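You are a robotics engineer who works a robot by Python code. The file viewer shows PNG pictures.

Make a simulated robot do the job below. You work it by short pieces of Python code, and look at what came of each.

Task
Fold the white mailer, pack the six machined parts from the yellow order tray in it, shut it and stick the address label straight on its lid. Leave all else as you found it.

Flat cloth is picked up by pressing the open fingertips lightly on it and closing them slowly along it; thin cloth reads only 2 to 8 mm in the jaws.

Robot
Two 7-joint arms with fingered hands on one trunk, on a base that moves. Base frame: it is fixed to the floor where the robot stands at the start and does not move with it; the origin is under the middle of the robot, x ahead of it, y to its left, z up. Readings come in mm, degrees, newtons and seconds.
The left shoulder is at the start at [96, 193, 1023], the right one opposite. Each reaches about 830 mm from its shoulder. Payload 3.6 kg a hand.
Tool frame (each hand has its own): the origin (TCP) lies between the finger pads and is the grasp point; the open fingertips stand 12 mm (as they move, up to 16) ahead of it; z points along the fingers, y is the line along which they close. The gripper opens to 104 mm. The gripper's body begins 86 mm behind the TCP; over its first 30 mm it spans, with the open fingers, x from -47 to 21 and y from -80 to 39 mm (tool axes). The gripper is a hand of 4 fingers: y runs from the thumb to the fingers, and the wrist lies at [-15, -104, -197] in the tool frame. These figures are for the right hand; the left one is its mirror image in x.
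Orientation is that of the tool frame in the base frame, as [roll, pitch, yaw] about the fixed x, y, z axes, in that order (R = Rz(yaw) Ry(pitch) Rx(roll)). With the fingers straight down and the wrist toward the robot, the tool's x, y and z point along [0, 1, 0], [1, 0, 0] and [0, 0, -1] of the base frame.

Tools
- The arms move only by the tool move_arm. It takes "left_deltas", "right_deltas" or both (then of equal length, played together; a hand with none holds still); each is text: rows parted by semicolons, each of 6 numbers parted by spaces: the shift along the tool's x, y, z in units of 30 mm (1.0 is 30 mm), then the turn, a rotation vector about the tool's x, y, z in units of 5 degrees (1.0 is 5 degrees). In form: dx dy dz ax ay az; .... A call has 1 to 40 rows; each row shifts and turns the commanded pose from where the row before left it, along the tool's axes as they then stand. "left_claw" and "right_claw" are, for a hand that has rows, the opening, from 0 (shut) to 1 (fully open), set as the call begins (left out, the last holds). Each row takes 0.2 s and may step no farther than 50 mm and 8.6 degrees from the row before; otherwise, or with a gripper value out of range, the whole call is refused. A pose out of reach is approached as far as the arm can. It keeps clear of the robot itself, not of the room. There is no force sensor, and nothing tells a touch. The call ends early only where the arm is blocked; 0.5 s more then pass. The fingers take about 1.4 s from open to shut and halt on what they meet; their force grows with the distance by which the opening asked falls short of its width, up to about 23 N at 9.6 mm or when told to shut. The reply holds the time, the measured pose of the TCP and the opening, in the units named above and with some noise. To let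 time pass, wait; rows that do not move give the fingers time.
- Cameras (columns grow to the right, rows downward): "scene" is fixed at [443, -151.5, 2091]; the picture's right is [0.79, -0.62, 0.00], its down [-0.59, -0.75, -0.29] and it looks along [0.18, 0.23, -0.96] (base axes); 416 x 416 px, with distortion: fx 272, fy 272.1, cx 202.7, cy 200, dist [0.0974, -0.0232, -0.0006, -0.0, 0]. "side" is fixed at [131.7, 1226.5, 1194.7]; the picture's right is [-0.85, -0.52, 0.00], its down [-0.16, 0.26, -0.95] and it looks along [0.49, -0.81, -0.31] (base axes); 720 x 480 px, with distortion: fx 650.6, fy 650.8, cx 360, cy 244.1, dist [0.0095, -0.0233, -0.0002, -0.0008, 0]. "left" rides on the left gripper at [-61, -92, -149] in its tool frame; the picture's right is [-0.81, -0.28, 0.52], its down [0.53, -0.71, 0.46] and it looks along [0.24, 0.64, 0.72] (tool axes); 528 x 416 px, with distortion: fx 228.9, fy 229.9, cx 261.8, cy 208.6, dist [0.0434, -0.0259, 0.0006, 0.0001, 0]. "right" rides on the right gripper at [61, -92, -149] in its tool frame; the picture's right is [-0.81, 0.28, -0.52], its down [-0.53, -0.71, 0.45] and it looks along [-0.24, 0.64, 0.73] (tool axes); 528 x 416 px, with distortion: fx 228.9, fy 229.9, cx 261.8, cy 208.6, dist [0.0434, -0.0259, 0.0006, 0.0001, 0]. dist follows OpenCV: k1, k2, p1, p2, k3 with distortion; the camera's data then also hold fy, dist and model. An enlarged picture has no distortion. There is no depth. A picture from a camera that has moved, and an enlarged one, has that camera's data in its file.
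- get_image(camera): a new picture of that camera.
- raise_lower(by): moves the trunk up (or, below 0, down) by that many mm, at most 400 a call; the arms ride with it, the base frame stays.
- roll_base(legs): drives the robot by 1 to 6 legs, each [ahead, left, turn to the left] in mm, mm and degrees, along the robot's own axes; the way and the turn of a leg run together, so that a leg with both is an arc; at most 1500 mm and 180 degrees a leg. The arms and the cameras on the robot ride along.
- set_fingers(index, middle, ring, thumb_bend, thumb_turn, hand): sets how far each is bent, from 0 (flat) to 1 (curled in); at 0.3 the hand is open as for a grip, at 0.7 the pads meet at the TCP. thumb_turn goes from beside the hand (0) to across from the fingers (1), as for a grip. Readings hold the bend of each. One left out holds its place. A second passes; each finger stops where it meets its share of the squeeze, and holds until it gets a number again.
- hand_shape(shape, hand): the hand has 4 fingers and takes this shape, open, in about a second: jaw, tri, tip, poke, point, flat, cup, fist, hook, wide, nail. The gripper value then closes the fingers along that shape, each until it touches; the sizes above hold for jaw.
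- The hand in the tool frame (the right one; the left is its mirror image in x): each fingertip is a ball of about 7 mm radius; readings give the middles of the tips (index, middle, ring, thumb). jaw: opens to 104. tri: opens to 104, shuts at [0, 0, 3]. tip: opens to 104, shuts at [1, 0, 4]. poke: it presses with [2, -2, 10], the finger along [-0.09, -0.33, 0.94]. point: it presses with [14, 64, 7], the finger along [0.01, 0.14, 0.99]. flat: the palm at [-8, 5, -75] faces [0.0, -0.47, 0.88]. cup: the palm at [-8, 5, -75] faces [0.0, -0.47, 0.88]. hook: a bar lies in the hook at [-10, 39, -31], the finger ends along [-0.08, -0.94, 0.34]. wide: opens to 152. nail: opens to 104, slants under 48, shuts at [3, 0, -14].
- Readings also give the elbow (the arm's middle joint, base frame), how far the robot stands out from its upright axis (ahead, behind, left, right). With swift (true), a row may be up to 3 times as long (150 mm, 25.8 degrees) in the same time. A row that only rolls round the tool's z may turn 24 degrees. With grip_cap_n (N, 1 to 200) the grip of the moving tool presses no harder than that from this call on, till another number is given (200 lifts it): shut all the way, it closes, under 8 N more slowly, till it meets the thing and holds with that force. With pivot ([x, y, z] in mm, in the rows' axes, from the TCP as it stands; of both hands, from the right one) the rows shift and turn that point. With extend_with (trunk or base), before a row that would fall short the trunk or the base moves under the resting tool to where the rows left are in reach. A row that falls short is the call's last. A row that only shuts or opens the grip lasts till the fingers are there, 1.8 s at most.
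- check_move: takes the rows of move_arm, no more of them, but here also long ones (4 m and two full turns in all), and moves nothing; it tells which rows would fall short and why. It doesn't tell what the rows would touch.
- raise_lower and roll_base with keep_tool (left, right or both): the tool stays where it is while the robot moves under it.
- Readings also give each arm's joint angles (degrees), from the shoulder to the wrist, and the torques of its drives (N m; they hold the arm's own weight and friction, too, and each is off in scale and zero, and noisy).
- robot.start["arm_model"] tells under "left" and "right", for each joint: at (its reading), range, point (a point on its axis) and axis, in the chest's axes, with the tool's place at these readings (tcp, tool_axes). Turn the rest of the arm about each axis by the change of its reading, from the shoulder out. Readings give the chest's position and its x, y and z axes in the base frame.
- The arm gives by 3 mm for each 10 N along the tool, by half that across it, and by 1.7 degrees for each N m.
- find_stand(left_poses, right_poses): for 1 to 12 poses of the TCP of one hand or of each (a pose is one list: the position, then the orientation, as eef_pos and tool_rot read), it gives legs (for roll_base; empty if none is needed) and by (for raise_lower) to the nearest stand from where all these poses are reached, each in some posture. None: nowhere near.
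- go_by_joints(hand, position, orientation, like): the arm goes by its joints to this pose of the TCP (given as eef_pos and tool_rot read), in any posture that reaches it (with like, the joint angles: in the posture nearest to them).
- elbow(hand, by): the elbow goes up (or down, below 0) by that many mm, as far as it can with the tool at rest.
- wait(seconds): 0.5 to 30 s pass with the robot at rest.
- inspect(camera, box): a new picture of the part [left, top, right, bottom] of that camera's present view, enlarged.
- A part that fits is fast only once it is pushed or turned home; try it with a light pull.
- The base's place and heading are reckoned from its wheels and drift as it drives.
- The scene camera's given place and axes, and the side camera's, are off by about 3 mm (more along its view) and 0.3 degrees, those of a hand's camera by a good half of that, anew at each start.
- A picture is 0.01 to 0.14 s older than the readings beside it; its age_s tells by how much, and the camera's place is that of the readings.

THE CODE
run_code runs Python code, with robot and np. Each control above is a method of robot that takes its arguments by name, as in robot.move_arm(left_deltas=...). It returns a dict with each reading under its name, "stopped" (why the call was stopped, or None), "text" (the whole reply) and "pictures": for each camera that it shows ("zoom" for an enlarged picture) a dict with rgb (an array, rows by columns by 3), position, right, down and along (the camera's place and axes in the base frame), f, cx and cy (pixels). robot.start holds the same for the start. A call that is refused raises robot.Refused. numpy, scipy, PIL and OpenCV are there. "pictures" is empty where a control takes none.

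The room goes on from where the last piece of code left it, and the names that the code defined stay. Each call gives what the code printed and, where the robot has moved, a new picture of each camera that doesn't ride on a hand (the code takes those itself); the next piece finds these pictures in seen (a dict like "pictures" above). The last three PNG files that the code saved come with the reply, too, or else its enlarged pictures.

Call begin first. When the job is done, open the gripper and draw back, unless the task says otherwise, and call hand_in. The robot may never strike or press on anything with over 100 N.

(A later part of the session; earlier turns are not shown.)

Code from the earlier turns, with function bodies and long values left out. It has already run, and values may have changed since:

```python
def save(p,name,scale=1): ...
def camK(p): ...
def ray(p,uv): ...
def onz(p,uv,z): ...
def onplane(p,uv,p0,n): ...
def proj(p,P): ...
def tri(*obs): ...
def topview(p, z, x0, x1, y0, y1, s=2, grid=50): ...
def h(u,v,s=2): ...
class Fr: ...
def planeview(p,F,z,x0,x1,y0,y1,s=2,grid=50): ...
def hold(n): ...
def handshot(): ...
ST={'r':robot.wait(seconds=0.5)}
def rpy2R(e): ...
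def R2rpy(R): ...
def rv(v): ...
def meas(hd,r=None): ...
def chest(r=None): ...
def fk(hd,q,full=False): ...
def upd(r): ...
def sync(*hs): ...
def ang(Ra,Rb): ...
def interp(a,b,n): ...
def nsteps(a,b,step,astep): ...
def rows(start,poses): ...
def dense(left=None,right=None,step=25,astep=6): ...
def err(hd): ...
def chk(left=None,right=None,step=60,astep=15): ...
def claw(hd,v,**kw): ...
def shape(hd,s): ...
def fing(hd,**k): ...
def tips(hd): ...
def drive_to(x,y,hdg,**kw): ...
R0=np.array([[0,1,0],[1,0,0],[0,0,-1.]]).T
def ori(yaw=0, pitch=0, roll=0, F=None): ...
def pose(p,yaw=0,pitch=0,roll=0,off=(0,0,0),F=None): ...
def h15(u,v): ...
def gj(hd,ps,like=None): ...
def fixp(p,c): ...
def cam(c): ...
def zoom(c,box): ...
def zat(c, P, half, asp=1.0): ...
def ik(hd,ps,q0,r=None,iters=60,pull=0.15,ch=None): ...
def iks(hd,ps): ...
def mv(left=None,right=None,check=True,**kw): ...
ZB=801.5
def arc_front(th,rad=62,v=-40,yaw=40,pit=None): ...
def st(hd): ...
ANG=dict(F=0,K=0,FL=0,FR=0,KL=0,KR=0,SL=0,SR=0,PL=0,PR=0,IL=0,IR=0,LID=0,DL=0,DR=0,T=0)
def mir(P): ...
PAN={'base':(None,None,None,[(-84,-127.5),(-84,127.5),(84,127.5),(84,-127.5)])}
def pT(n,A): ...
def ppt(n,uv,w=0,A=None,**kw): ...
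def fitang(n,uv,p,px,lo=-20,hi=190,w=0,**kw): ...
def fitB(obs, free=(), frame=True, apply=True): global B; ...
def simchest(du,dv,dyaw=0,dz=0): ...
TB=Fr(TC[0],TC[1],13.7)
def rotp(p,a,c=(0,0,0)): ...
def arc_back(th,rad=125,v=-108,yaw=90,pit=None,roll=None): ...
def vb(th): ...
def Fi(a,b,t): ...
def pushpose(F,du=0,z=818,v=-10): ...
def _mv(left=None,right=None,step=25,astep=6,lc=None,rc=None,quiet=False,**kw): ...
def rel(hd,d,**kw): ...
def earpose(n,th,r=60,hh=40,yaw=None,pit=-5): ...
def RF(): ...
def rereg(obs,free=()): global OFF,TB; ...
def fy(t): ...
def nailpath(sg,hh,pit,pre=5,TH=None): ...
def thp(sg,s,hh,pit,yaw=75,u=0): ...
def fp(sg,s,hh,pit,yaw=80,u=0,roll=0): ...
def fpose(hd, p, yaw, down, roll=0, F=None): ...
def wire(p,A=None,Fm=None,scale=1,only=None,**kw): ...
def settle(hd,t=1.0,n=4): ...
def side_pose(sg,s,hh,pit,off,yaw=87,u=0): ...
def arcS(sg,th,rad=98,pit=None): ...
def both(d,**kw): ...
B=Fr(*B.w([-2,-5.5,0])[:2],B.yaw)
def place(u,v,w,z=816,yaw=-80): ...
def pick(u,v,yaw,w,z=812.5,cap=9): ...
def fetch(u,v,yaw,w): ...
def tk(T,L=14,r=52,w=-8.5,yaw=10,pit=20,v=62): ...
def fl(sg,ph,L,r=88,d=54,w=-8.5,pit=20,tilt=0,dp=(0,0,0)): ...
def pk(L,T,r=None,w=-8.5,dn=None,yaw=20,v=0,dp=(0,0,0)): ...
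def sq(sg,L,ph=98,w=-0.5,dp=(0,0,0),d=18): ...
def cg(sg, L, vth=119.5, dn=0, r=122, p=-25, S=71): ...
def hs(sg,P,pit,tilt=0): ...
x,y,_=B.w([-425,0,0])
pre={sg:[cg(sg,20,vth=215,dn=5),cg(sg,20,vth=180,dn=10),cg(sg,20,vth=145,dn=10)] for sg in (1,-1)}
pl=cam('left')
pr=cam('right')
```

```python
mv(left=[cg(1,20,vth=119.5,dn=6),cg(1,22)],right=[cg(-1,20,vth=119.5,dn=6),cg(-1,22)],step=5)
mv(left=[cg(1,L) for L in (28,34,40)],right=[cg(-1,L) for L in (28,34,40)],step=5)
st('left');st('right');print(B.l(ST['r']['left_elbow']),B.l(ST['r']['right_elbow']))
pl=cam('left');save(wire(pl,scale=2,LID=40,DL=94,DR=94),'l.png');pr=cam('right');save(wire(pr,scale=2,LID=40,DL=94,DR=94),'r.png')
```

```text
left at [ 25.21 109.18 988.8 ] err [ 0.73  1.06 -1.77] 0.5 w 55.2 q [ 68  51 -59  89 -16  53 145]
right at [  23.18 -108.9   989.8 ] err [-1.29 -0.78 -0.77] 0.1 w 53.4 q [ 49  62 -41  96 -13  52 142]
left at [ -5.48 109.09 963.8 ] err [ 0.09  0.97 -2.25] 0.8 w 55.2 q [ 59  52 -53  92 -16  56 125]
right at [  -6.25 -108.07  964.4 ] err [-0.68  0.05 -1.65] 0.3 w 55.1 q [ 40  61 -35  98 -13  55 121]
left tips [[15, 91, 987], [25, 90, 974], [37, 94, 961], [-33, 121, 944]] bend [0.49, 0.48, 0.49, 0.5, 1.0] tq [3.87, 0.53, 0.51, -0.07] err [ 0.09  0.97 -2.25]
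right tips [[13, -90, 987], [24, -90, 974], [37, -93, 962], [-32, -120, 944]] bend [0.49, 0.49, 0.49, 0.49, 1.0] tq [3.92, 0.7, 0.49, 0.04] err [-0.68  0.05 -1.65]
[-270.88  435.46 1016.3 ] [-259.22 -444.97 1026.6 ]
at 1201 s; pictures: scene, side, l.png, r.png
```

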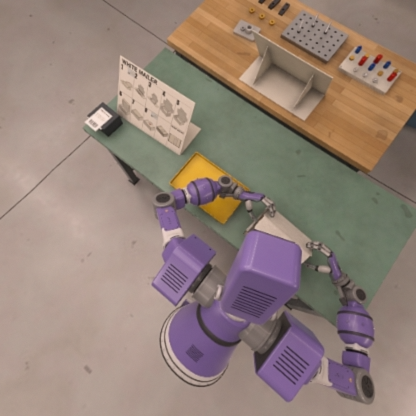

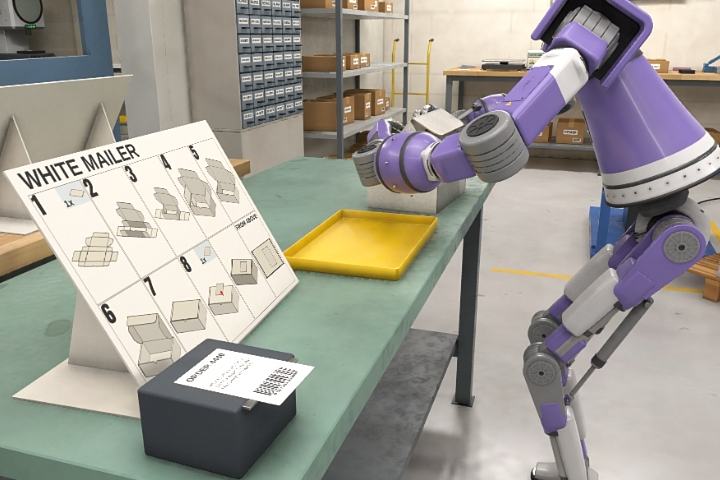

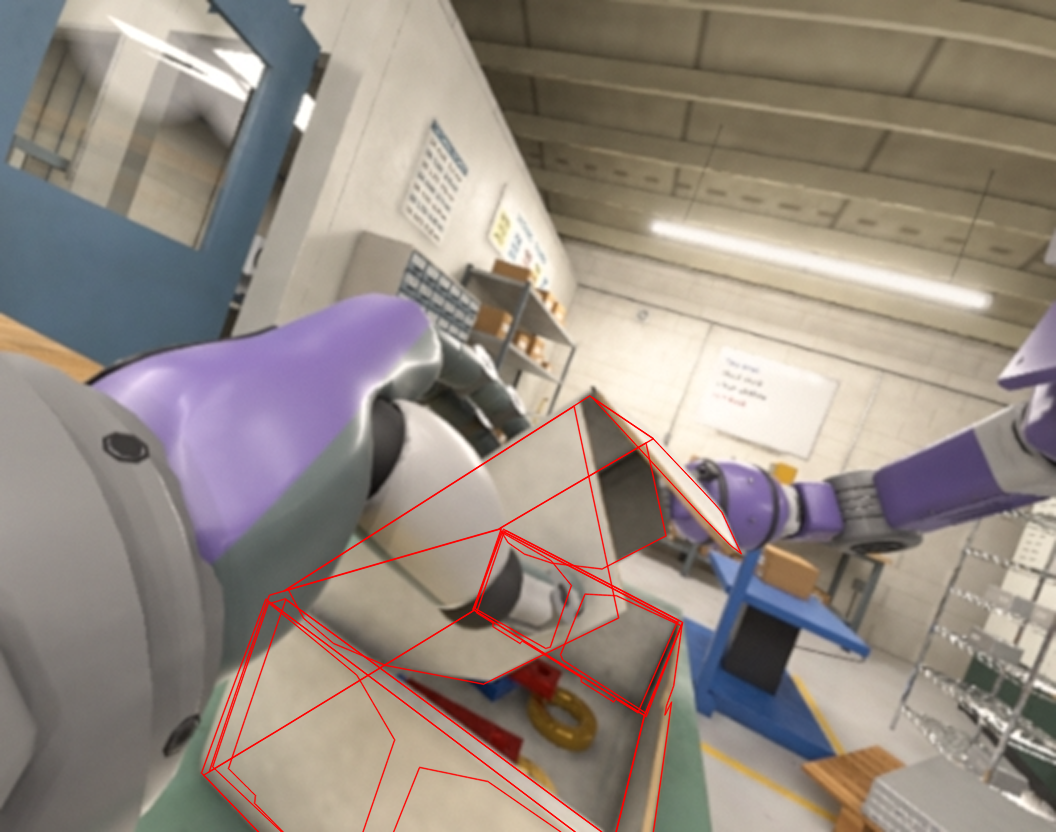

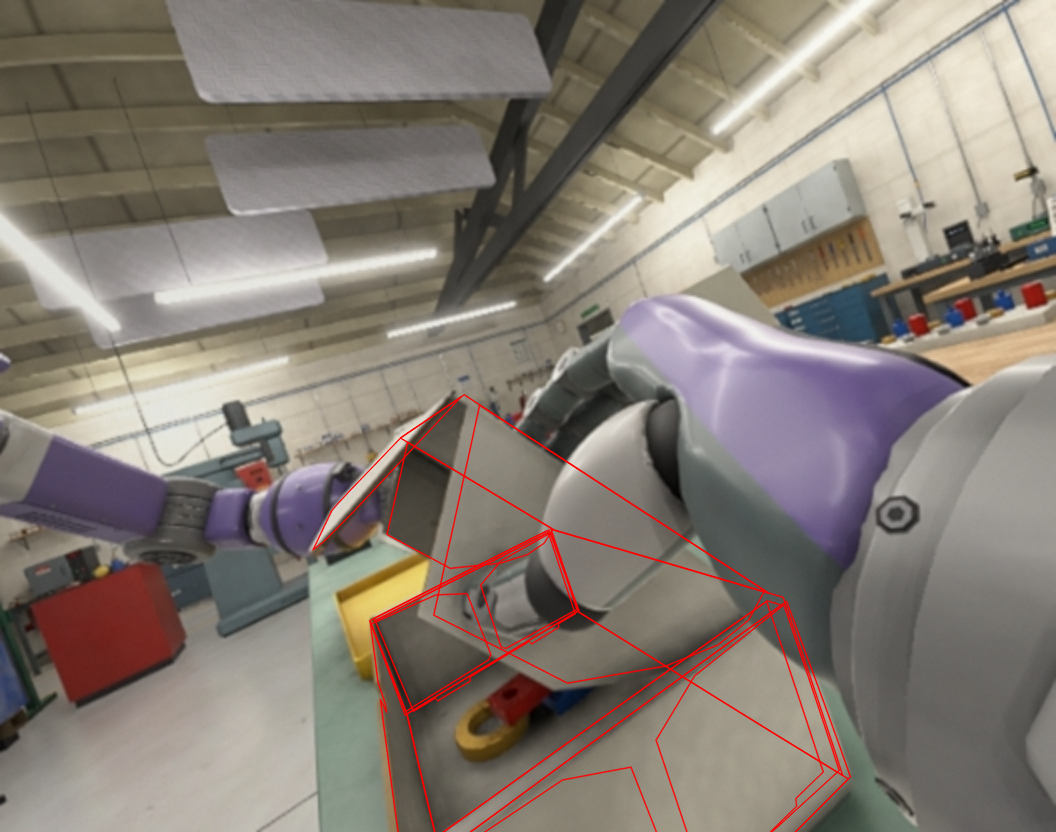

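```python
mv(left=[cg(1,L) for L in (46,53)],right=[cg(-1,L) for L in (46,53)],step=5)
st('left');st('right')
mv(left=[cg(1,53,vth=133,r=122),cg(1,57,vth=134,r=128),cg(1,61,vth=136,r=134)],right=[cg(-1,53,vth=133,r=122),cg(-1,57,vth=134,r=128),cg(-1,61,vth=136,r=134)],step=4)
st('left');st('right')
pl=cam('left');save(wire(pl,scale=2,LID=60,DL=88,DR=88),'l.png');pr=cam('right');save(wire(pr,scale=2,LID=60,DL=88,DR=88),'r.png')
```

```text
left at [-21.79 109.05 941.5 ] err [-0.01  0.93 -1.64] 0.4 w 51.3 q [ 54  50 -49  91 -18  60 110]
right at [ -21.75 -108.75  941.  ] err [ 0.04 -0.63 -2.14] 0.1 w 56.6 q [ 35  58 -31  97 -15  59 106]
left tips [[-8, 90, 968], [6, 91, 957], [17, 96, 947], [-41, 119, 918]] bend [0.49, 0.5, 0.51, 0.5, 1.0] tq [3.24, 0.44, 0.56, -0.05] err [-0.01  0.93 -1.64]
right tips [[-8, -90, 968], [6, -90, 957], [21, -94, 948], [-43, -120, 916]] bend [0.49, 0.49, 0.49, 0.46, 1.0] tq [4.09, 0.72, 0.45, 0.09] err [ 0.04 -0.63 -2.14]
left at [-40.36 124.76 931.2 ] err [-1.04  0.13 -2.42] 0.5 w 54.4 q [ 50  52 -46  91 -17  64 100]
right at [ -40.93 -126.26  933.  ] err [-1.61 -1.64 -0.62] 0.3 w 54.9 q [ 29  59 -28  97 -14  64  96]
left tips [[-30, 106, 959], [-16, 107, 951], [0, 110, 945], [-57, 136, 902]] bend [0.49, 0.49, 0.48, 0.5, 1.0] tq [3.33, 0.6, 0.63, -0.04] err [-1.04  0.13 -2.42]
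right tips [[-31, -108, 962], [-16, -108, 953], [0, -111, 946], [-58, -138, 905]] bend [0.49, 0.49, 0.49, 0.49, 1.0] tq [3.49, 0.77, 0.59, 0.02] err [-1.61 -1.64 -0.62]
at 1205 s; pictures: scene, side, l.png, r.png
```

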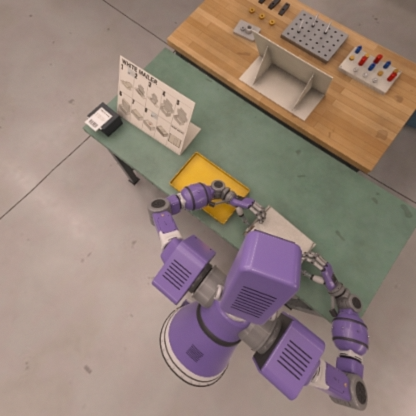

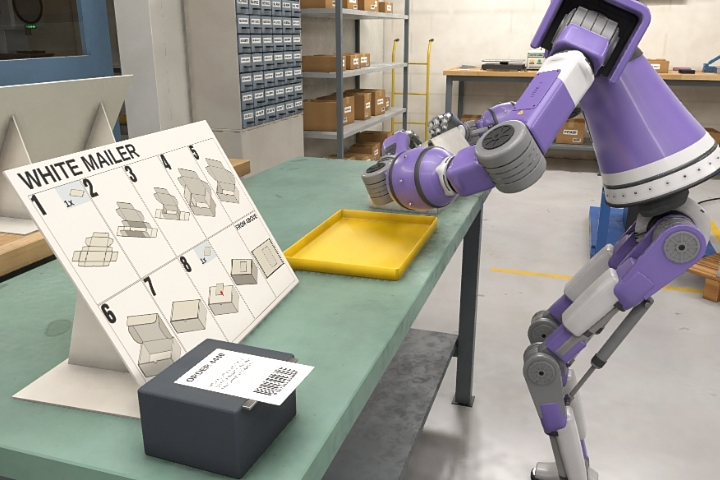

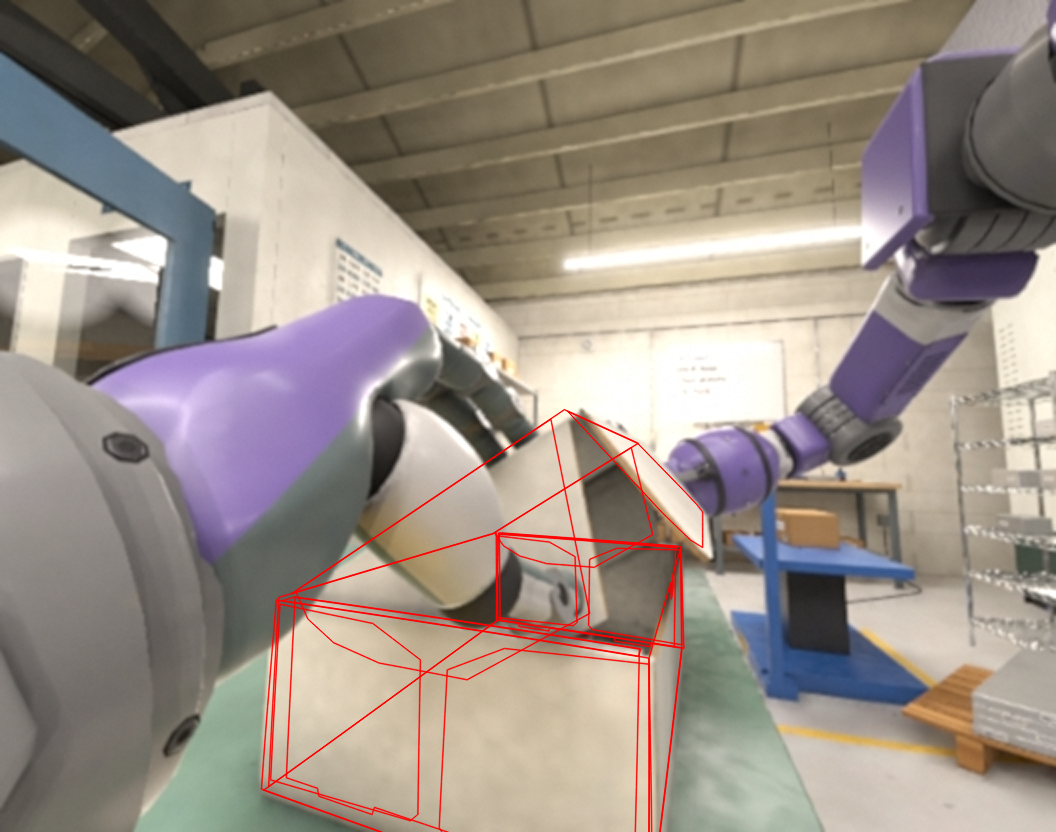

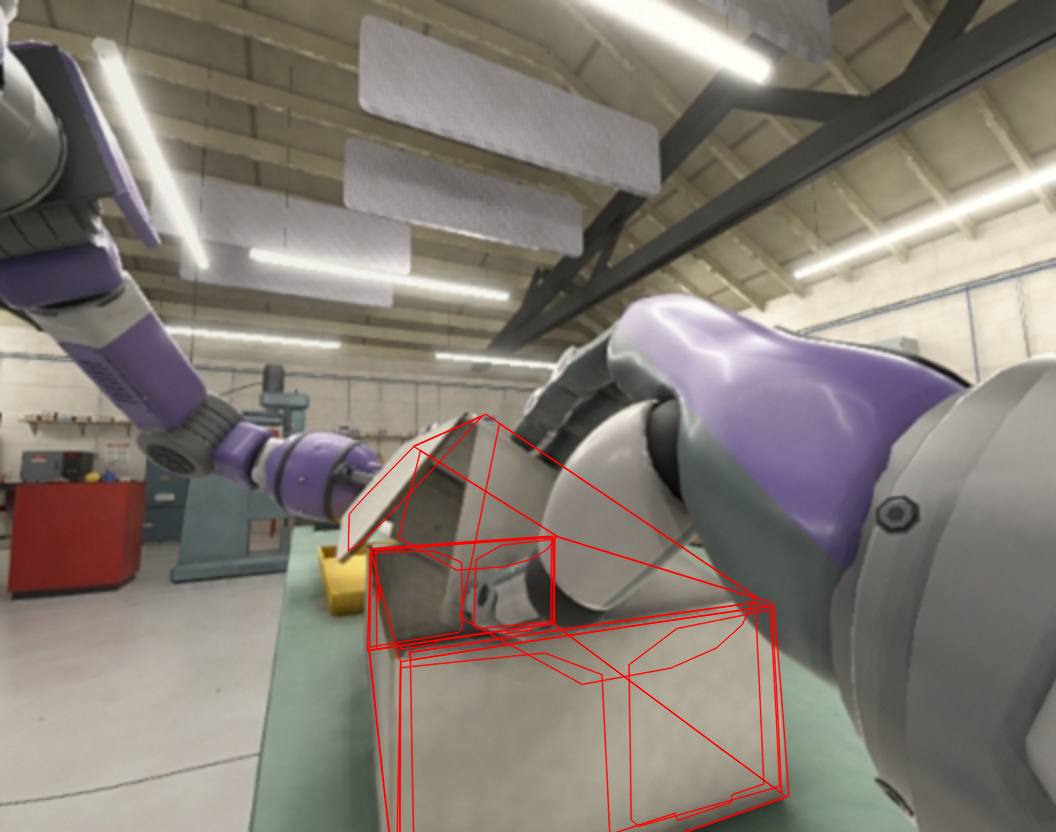

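```python
zl=zoom('left',[260,190,380,345]);zr=zoom('right',[150,190,270,345])
print(zl['rgb'].shape)
save(wire(zl,scale=2,LID=61,DL=88,DR=88,only=['LID','T','F','DL','SL']),'z1.png');save(wire(zr,scale=2,LID=61,DL=88,DR=88,only=['LID','T','F','DR','SR']),'z2.png')
```

```text
(419, 528, 3)
at 1205 s; pictures: z1.png, z2.png
```

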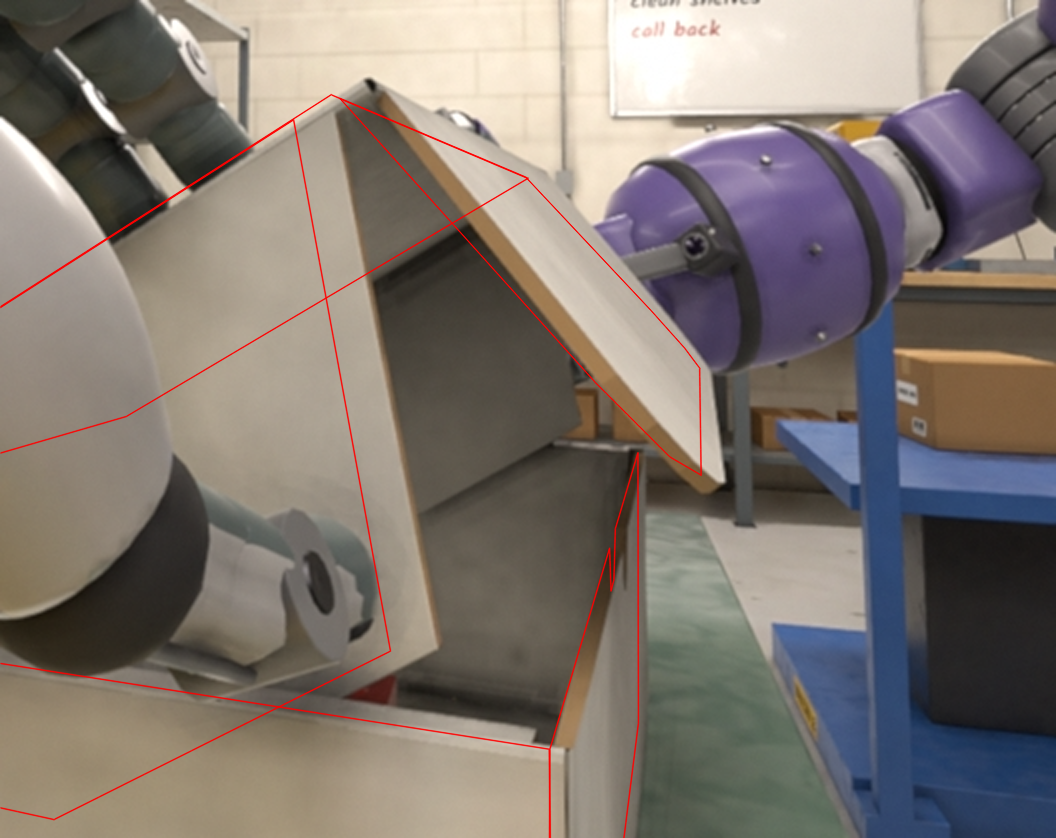

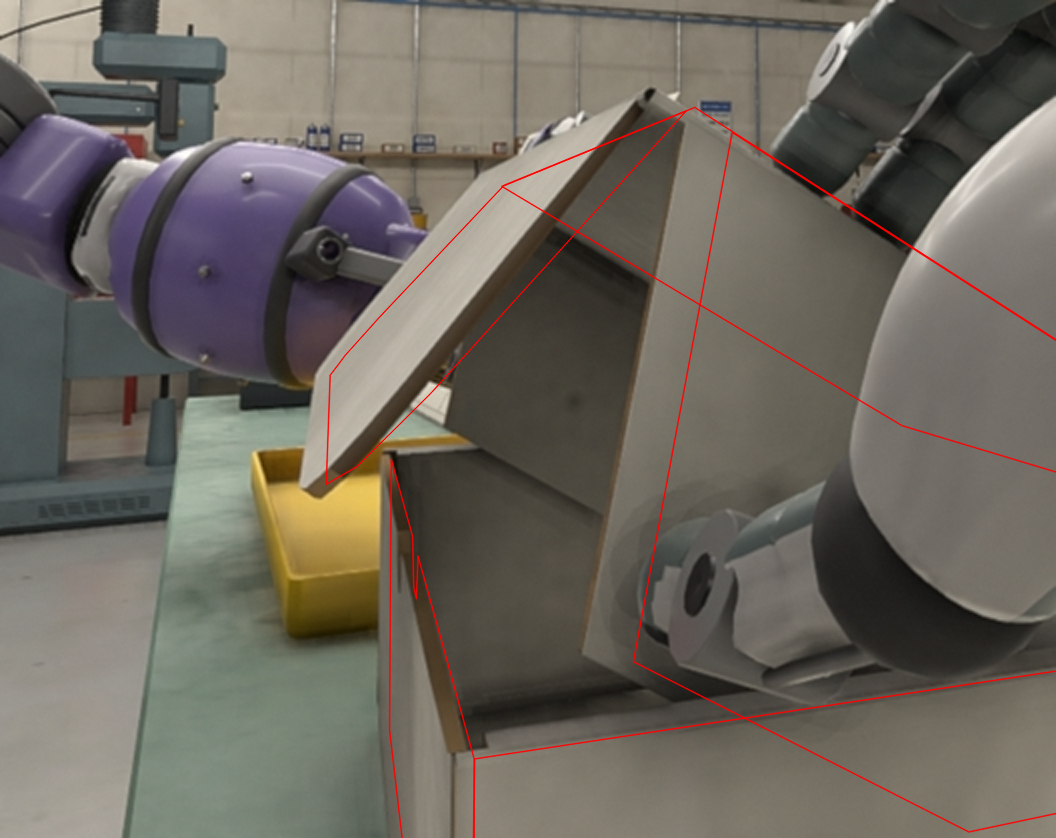

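```python
def onv(p,px,v,s=2):
    c,d=ray(p,h(px[0],px[1],s));c=B.l(c);d=B.R.T@d;P=c+d*(v-c[1])/d[1];return np.round([P[0],P[2]-ZB],1)
print('crease',onv(zl,(376,91),113),onv(zr,(648,98),-113))
print('tip',onv(zl,(714,488),97),onv(zr,(311,492),-97))
print('front wall top',onv(zl,(564,748),126),onv(zr,(456,751),-126), 'far',onv(zl,(641,451),-126),onv(zr,(388,452),126))
print('flap corner',onv(zl,(440,648),120),onv(zr,(583,652),-120))
print('hinge',onv(pl,(288,597),117),onv(pr,(762,600),-117))
print(ppt('LID',(330,0),LID=61)-[0,0,ZB],ppt('LID',(166,0))-[0,0,ZB],ppt('F',(-165,0))-[0,0,ZB])
mv(left=[cg(1,L,vth=138,r=130) for L in (55,45,35)]+[cg(1,30,vth=200,r=135,dn=10)],right=[cg(-1,L,vth=138,r=130) for L in (55,45,35)]+[cg(-1,30,vth=200,r=135,dn=10)],step=8)
pl=cam('left');save(wire(pl,scale=2,LID=42,DL=88,DR=88),'l.png');pr=cam('right');save(wire(pr,scale=2,LID=42,DL=88,DR=88),'r.png')
```

```text
crease [-59.5 167.3] [-59.8 168.1]
tip [-105.9  109.9] [-106.1  110.7]
front wall top [-87.2  81.3] [-87.6  82.2] far [-86.5  81.4] [-86.3  83.2]
flap corner [-70.4  89.6] [-70.4  90.5]
hinge [89.4 79.7] [89.8 80.8]
[-53.71   0.   166.42] [86.86  0.   81.95] [-85.41   0.    80.99]
left at [ 12.18 190.33 993.8 ] err [-0.72  1.71 -3.22] 0.4 w 54.6 q [ 65  57 -53  83 -13  67 137]
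right at [  11.76 -188.49  995.5 ] err [-1.14  0.13 -1.52] 0.3 w 54.8 q [ 42  69 -34  90  -7  65 132]
at 1209 s; pictures: scene, side, l.png, r.png
```

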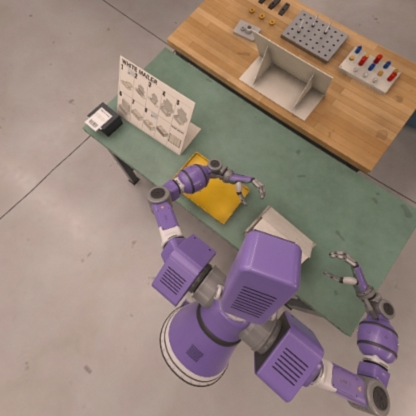

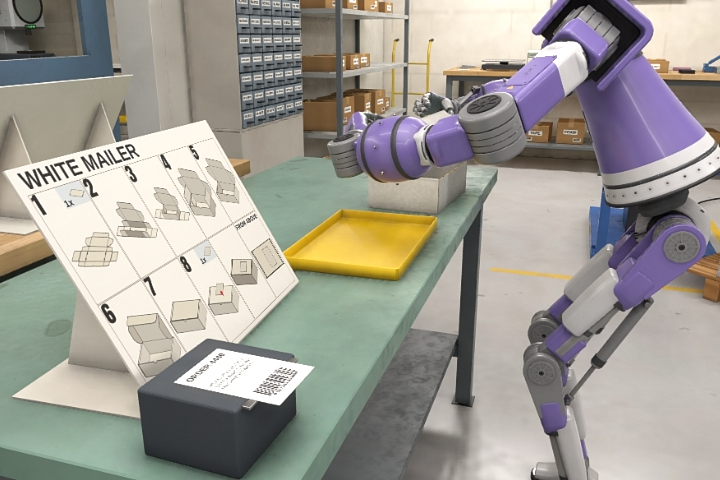

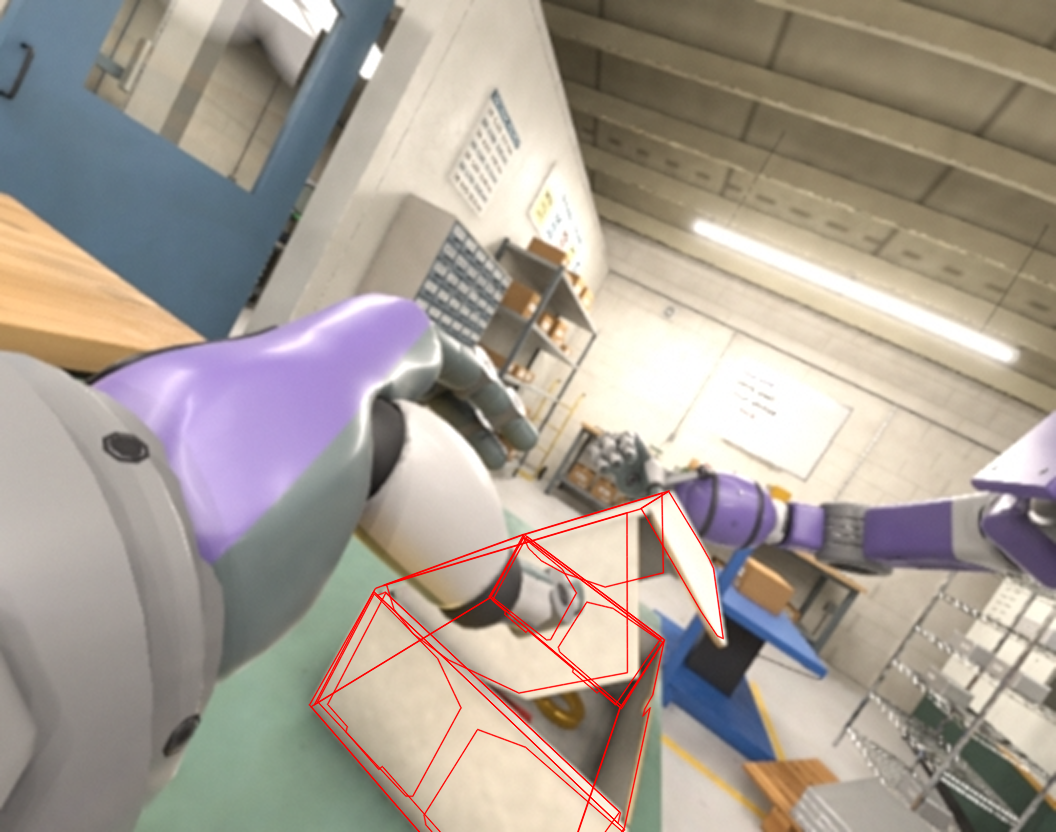

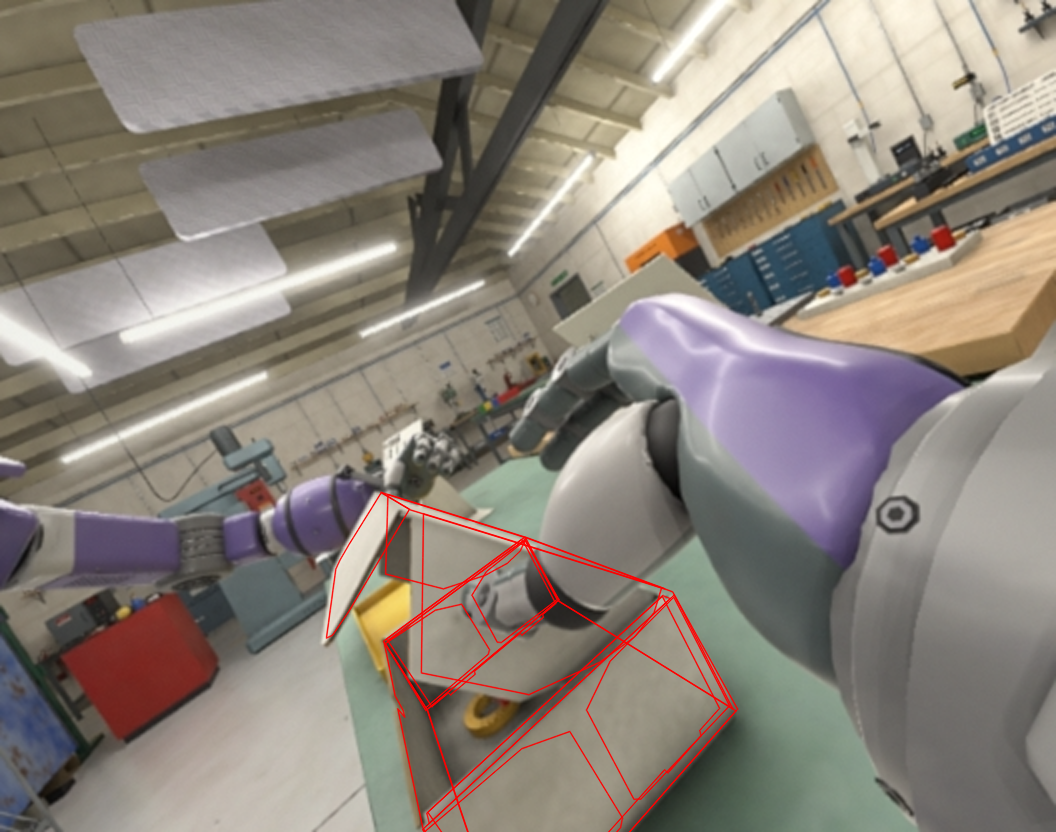

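```python
ANG.update(LID=42.5,DL=88,DR=88,T=81)
PAN['LID']=('K',(166,0),(0,-1),[(166,-117.5),(334.5,-117.5),(334.5,117.5),(166,117.5)])
PAN['T']=('LID',(334.5,0),(0,-1),[(334.5,-112.5),(389,-112.5),(403,-106),(408.5,-92),(408.5,92),(403,106),(389,112.5),(334.5,112.5)])
PAN['DL']=('LID',(0,117),(1,0),[(168,117),(170,132),(180,148),(200,166),(240,189),(304,189),(329,117)])
PAN['DR']=('LID',(0,-117),(-1,0),[(168,-117),(170,-132),(180,-148),(200,-166),(240,-189),(304,-189),(329,-117)])
B=Fr(*B.w([-1.5,0,0])[:2],B.yaw)
mv(left=hs(1,(-10,230,1010),0,10),right=hs(-1,(-10,-230,1010),0,10))
upd(robot.raise_lower(by=100));sync()
x,y,_=B.w([-515,25,0])
drive_to(x,y,ST['r']['robot x, y, heading'][2])
print(B.l(ST['r']['chest position']),B.l(meas('left')[0]),B.l(meas('right')[0]),ST['r']['left_joint angles'],ST['r']['right_joint angles'])
HG=np.array([86.9,82.])
def lidpt(La,r,w=8.5):
    a=np.radians(La);return HG+r*np.array([-np.sin(a),np.cos(a)])+w*np.array([np.cos(a),np.sin(a)])
def Jp(La,r=95,pit=10,w=8.5,yaw=3,v=-6,dp=(0,0)):
    q=lidpt(La,r,w)+dp;return pose([q[0],v,ZB+q[1]],yaw,pit,off=np.array([-2,59,4.]))
for a in (Jp(40,r=120,pit=-5),Jp(61),Jp(70),Jp(90,r=90)): print(B.l(a[0]));iks('right',a)
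```

```text
left at [ -10.81  229.96 1009.1 ] err [-0.81 -0.04 -0.9 ] 0.4 w 54.6 q [ 39  78 -43 107  19  42 126]
right at [ -11.38 -230.14 1010.8 ] err [-1.38 -0.14  0.8 ] 0.3 w 54.8 q [  6  99 -30 110  51  60  98]
[322.2, -271.3, 14.0]
[-515.59   27.02 1299.1 ] [-102.74  259.34 1106.7 ] [-102.6 -202.7 1107.1] [36.9, 69.6, -50.2, 95.7, 10.6, 43.7, 134.6] [7.6, 82.7, -31.5, 101.4, 31.0, 48.4, 116.6]
[-42.17  -7.06 990.02]
   [  96   36 -102  111 -133   73  -93] margin 31 elbow [-199. -299. 1263.]
   [ 75  36 -76 111  38 -86  73] margin 29 elbow [-222. -300. 1179.]
[-50.89  -7.08 930.69]
   [ 34  25 -46 115  -3 -82  53] margin 29 elbow [-341. -262. 1032.]
[-58.29  -7.08 917.67]
   [ 30  23 -45 115  -6 -80  51] margin 29 elbow [-357. -258. 1022.]
[-61.92  -7.08 885.69]
   [ 26  22 -43 111 -10 -74  51] margin 33 elbow [-377. -251. 1012.]
at 1214 s; pictures: scene, side
```

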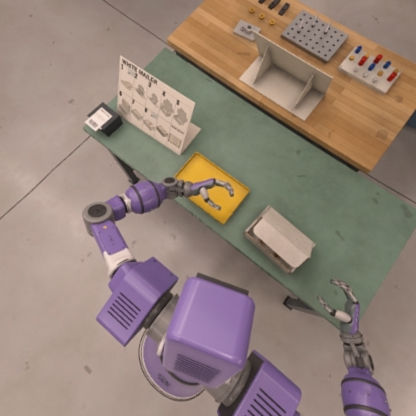

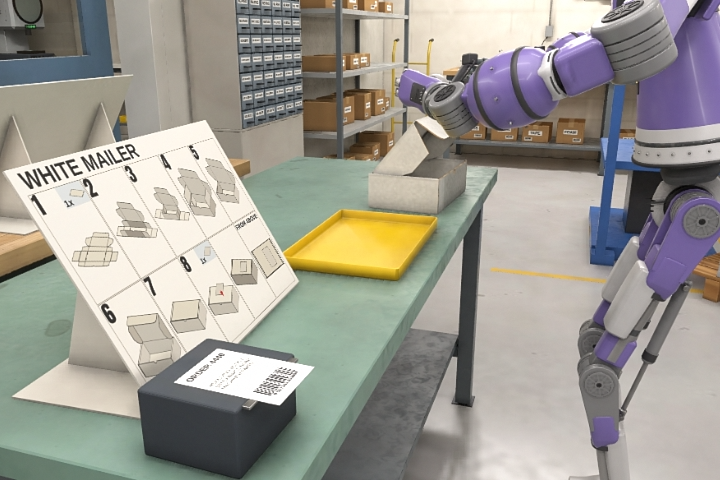

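```python
claw('left',1.0);claw('right',1.0)
gj('right',pose([-80,-200,1080],30,10),like=[45,60,-40,120,60,-65,10])
gj('left',pose([-60,250,1060],-55,20),like=[45,60,-40,100,90,-60,-30])
mv(left=side_pose(1,235,125,25,(0,0,0),yaw=72,u=-10))
print(chk(right=[Jp(40,r=140,pit=0,w=60),Jp(40,r=135,pit=-3,w=18),Jp(50,r=122,pit=2),Jp(61,r=100),Jp(70),Jp(90,r=90)]))
mv(right=[Jp(40,r=140,pit=0,w=60),Jp(40,r=135,pit=-3,w=18)])
st('right')
pl=cam('left');save(wire(pl,scale=2),'l.png');pr=cam('right');save(wire(pr,scale=2),'r.png')
```

```text
left width 103.6 [0.3, 0.3, 0.3, 0.33, 0.97]
right width 97.1 [0.3, 0.3, 0.3, 0.35, 0.97]
right [ -81.76 -199.63 1079.4 ] [ 33.  84. -27. 128.  66. -44.  23.] elbow [-412.86 -468.02 1265.9 ]
left [ -60.12  250.35 1060.3 ] [ 46.  58. -33. 104.  98. -53. -38.] elbow [-413.13  484.71 1161.8 ]
left at [ -8.63 235.39 925.7 ] err [ 1.37  0.39 -0.8 ] 0.4 w 103.6 q [ 52  33 -35  58 108 -71 -85]
every row is in reach
right fingertips at the last pose, as now bent (base frame): [[833.0, -214.0, 894.0], [838.0, -230.0, 893.0], [841.0, -247.0, 897.0], [721.0, -244.0, 876.0]]
right at [ -43.23   -6.68 1006.2 ] err [1.6  0.39 0.63] 0.2 w 97.1 q [ 55  27 -50 113  24 -98  56]
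right tips [[14, 2, 1000], [16, -15, 999], [17, -32, 1003], [-102, -10, 1009]] bend [0.3, 0.3, 0.3, 0.35, 0.97] tq [4.15, -0.51, 0.41, 0.03] err [1.6  0.39 0.63]
at 1237 s; pictures: scene, side, l.png, r.png
```

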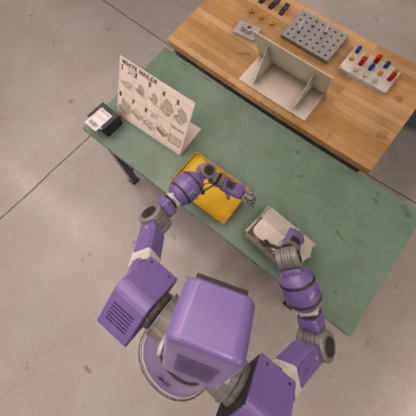

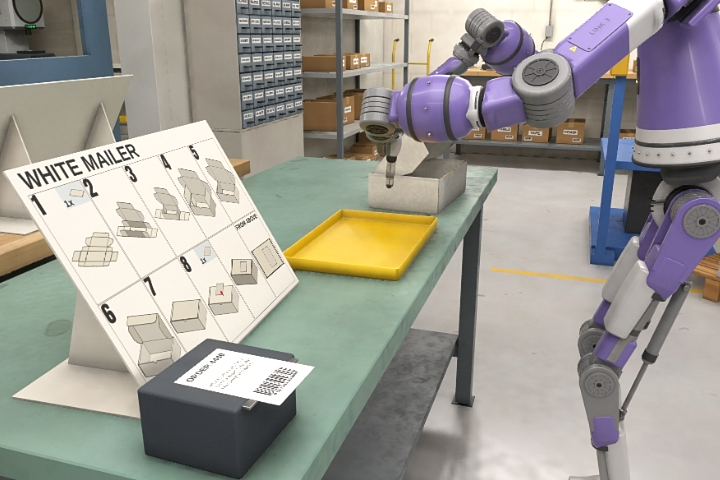

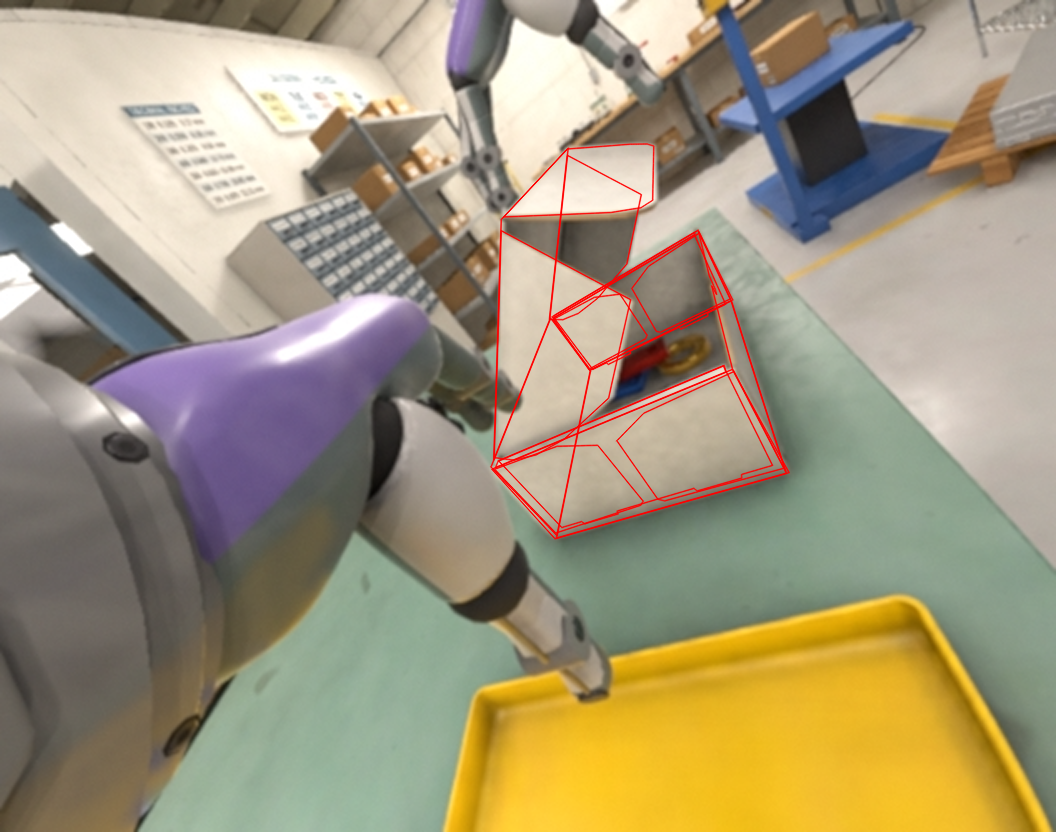

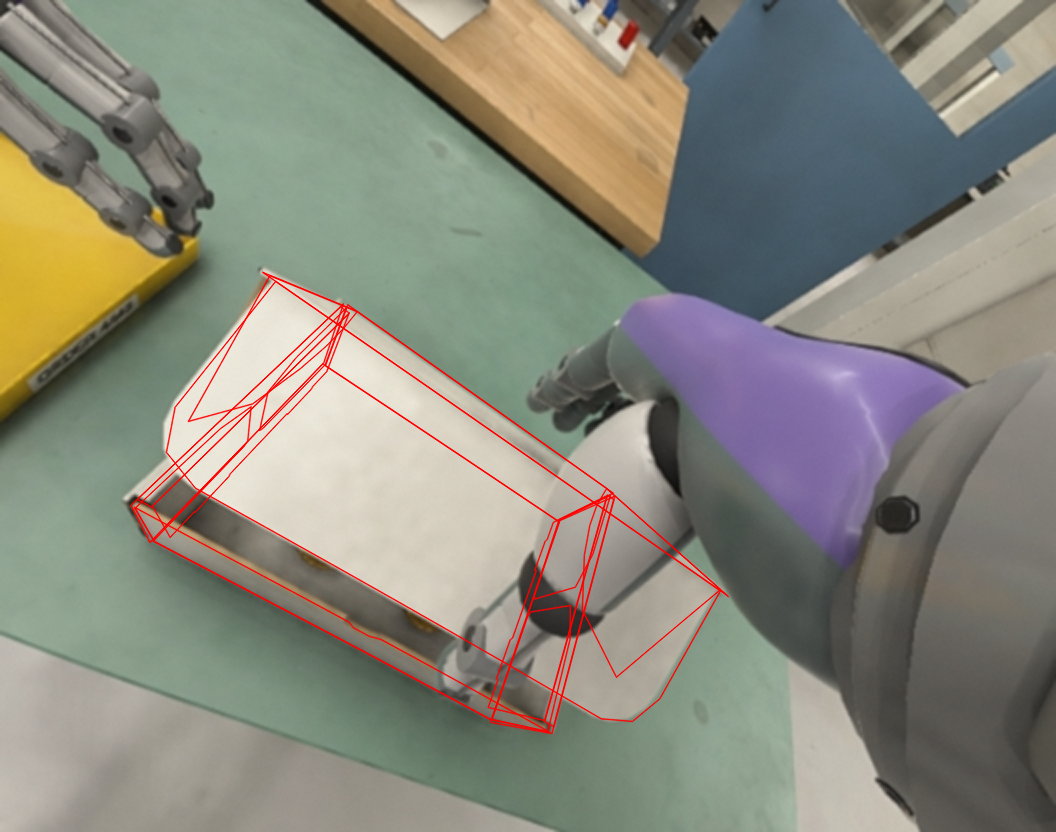

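```python
def Jp(La,r=95,pit=10,w=8.5,yaw=2,v=3,dp=(0,0)):
    q=lidpt(La,r,w)+dp;return pose([q[0],v,ZB+q[1]],yaw,pit,off=np.array([-2,59,4.]))
mv(right=[Jp(40,r=135,pit=-3,w=14),Jp(45,r=130,pit=0),Jp(52,r=120,pit=3),Jp(57,r=108,pit=7),Jp(60,r=99,pit=9.5)],step=5)
st('right')
def sideview(name='z.png',**kw):
    z=zat('left',(-50,60,905),62,1.25);save(wire(z,scale=2,only=['LID','T','F','SL'],**kw),name);return z
z=sideview(LID=62)
```

```text
right at [-51.2    3.69 936.9 ] err [2.27 0.75 2.33] 0.3 w 97.2 q [ 45  30 -59 115   2 -84  66]
right tips [[7, 12, 944], [8, -5, 943], [8, -22, 946], [-110, 1, 925]] bend [0.3, 0.3, 0.3, 0.35, 0.97] tq [4.37, -0.51, 0.24, 0.07] err [2.27 0.75 2.33]
at 1244 s; pictures: scene, side, z.png
```

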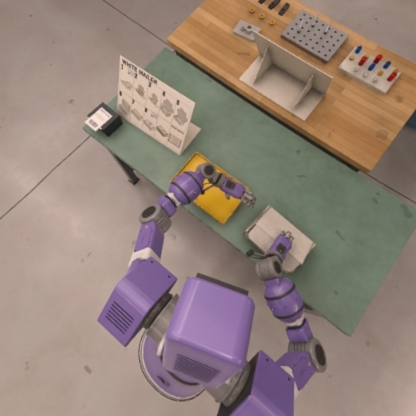

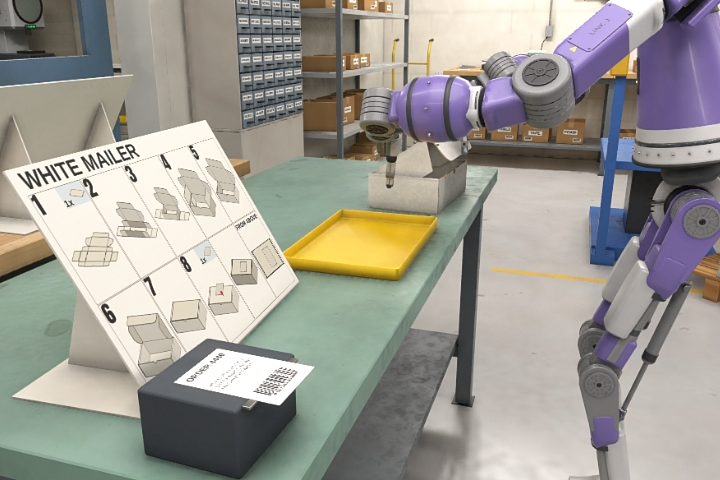

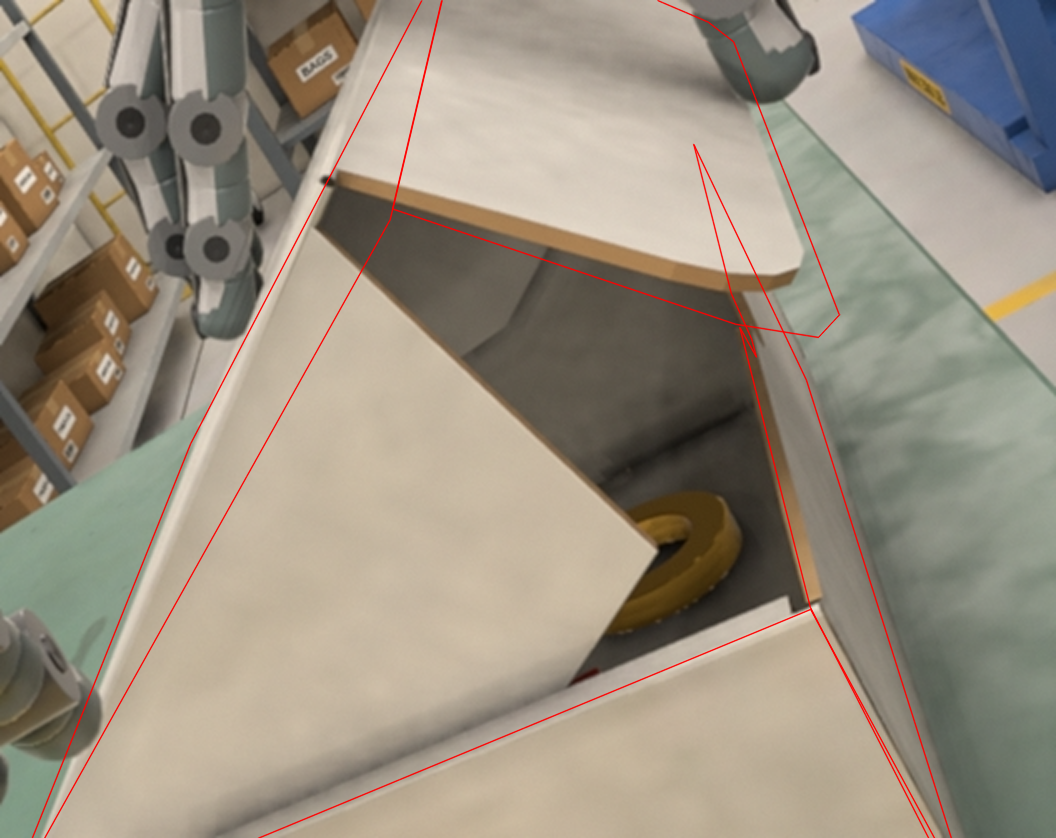

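```python
print('crease',onv(z,(333,180),112.5),'tip',onv(z,(790,278),104),'wall',onv(z,(815,602),126))
mv(right=[Jp(62.5,r=97,pit=10)],step=3)
fing('right',thumb_bend=0.47);settle('right');st('right')
z=sideview(LID=62,T=98)
```

```text
crease [-53.8 174.6] tip [-102.2  122.9] wall [-86.4  81.4]
right at [-51.34   2.81 931.2 ] err [ 2.71 -0.14  1.68] 0.4 w 96.2 q [ 44  30 -60 114   1 -83  66]
[0.31, 0.3, 0.3, 0.54, 0.97] [[5.6, 58.2, 3.0], [-10.8, 59.3, 3.9], [-28.0, 58.6, 0.0], [5.5, -25.9, 1.7]]
right [0.32, 0.31, 0.3, 0.48, 0.97] [[7.2, 55.5, 3.9], [-10.8, 57.9, 3.7], [-28.0, 58.6, 0.0], [3.0, -41.4, 3.1]]
right tips [[4, 12, 937], [7, -6, 937], [8, -23, 941], [-92, 4, 921]] bend [0.32, 0.31, 0.3, 0.48, 0.97] tq [4.63, -0.47, 0.31, 0.05] err [ 2.81 -0.16  1.58]
at 1249 s; pictures: scene, side, z.png
```

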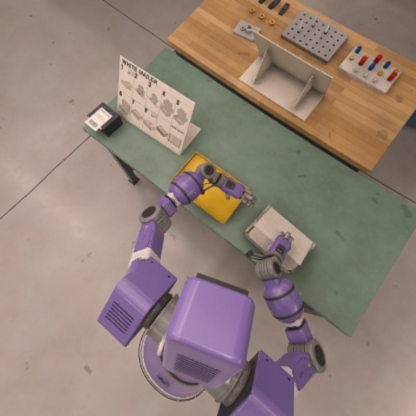

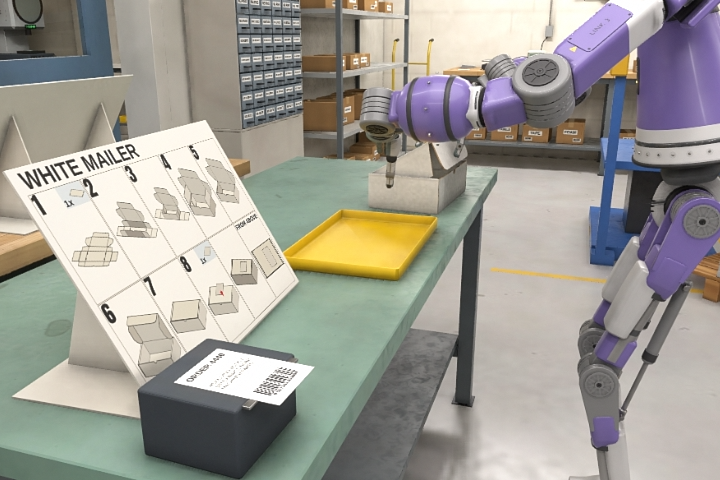

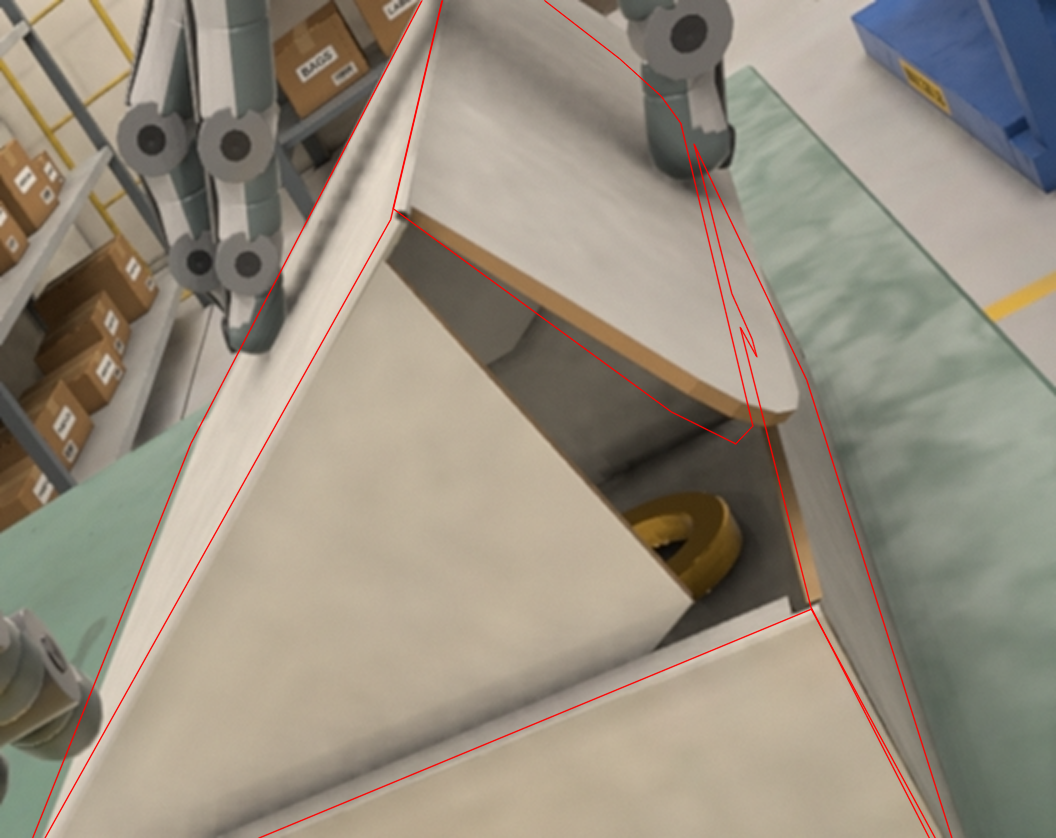

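```python
print('crease',onv(z,(405,214),112.5),'tip',onv(z,(783,416),104))
for b in (0.49,0.51,0.525,0.54):
    fing('right',thumb_bend=b)
settle('right');st('right')
z=sideview(LID=62.5,T=105)
```

```text
crease [-60.2 164.5] tip [-92.6 102.5]
[0.32, 0.31, 0.3, 0.53, 0.97] [[7.2, 55.5, 3.9], [-10.8, 57.9, 3.7], [-28.0, 58.6, 0.0], [3.5, -32.7, 3.6]]
[0.32, 0.31, 0.3, 0.55, 0.97] [[7.2, 55.5, 3.9], [-10.8, 57.9, 3.7], [-28.0, 58.6, 0.0], [3.6, -36.6, 2.9]]
[0.32, 0.31, 0.3, 0.47, 0.97] [[7.2, 55.5, 3.9], [-10.8, 57.9, 3.7], [-28.0, 58.6, 0.0], [2.6, -42.0, 2.6]]
[0.31, 0.3, 0.3, 0.51, 0.97] [[5.5, 57.7, 3.2], [-10.8, 59.4, 3.9], [-28.0, 58.6, 0.0], [5.8, -26.8, 3.4]]
right [0.31, 0.31, 0.3, 0.58, 0.98] [[5.8, 56.2, 4.7], [-11.0, 57.9, 3.9], [-28.0, 58.6, 0.0], [2.7, -39.2, 2.2]]
right tips [[4, 11, 936], [7, -6, 937], [7, -23, 941], [-90, 4, 922]] bend [0.31, 0.31, 0.3, 0.58, 0.98] tq [4.41, -0.76, 0.27, 0.0] err [ 2.53 -0.01  1.58]
at 1256 s; pictures: scene, side, z.png
```

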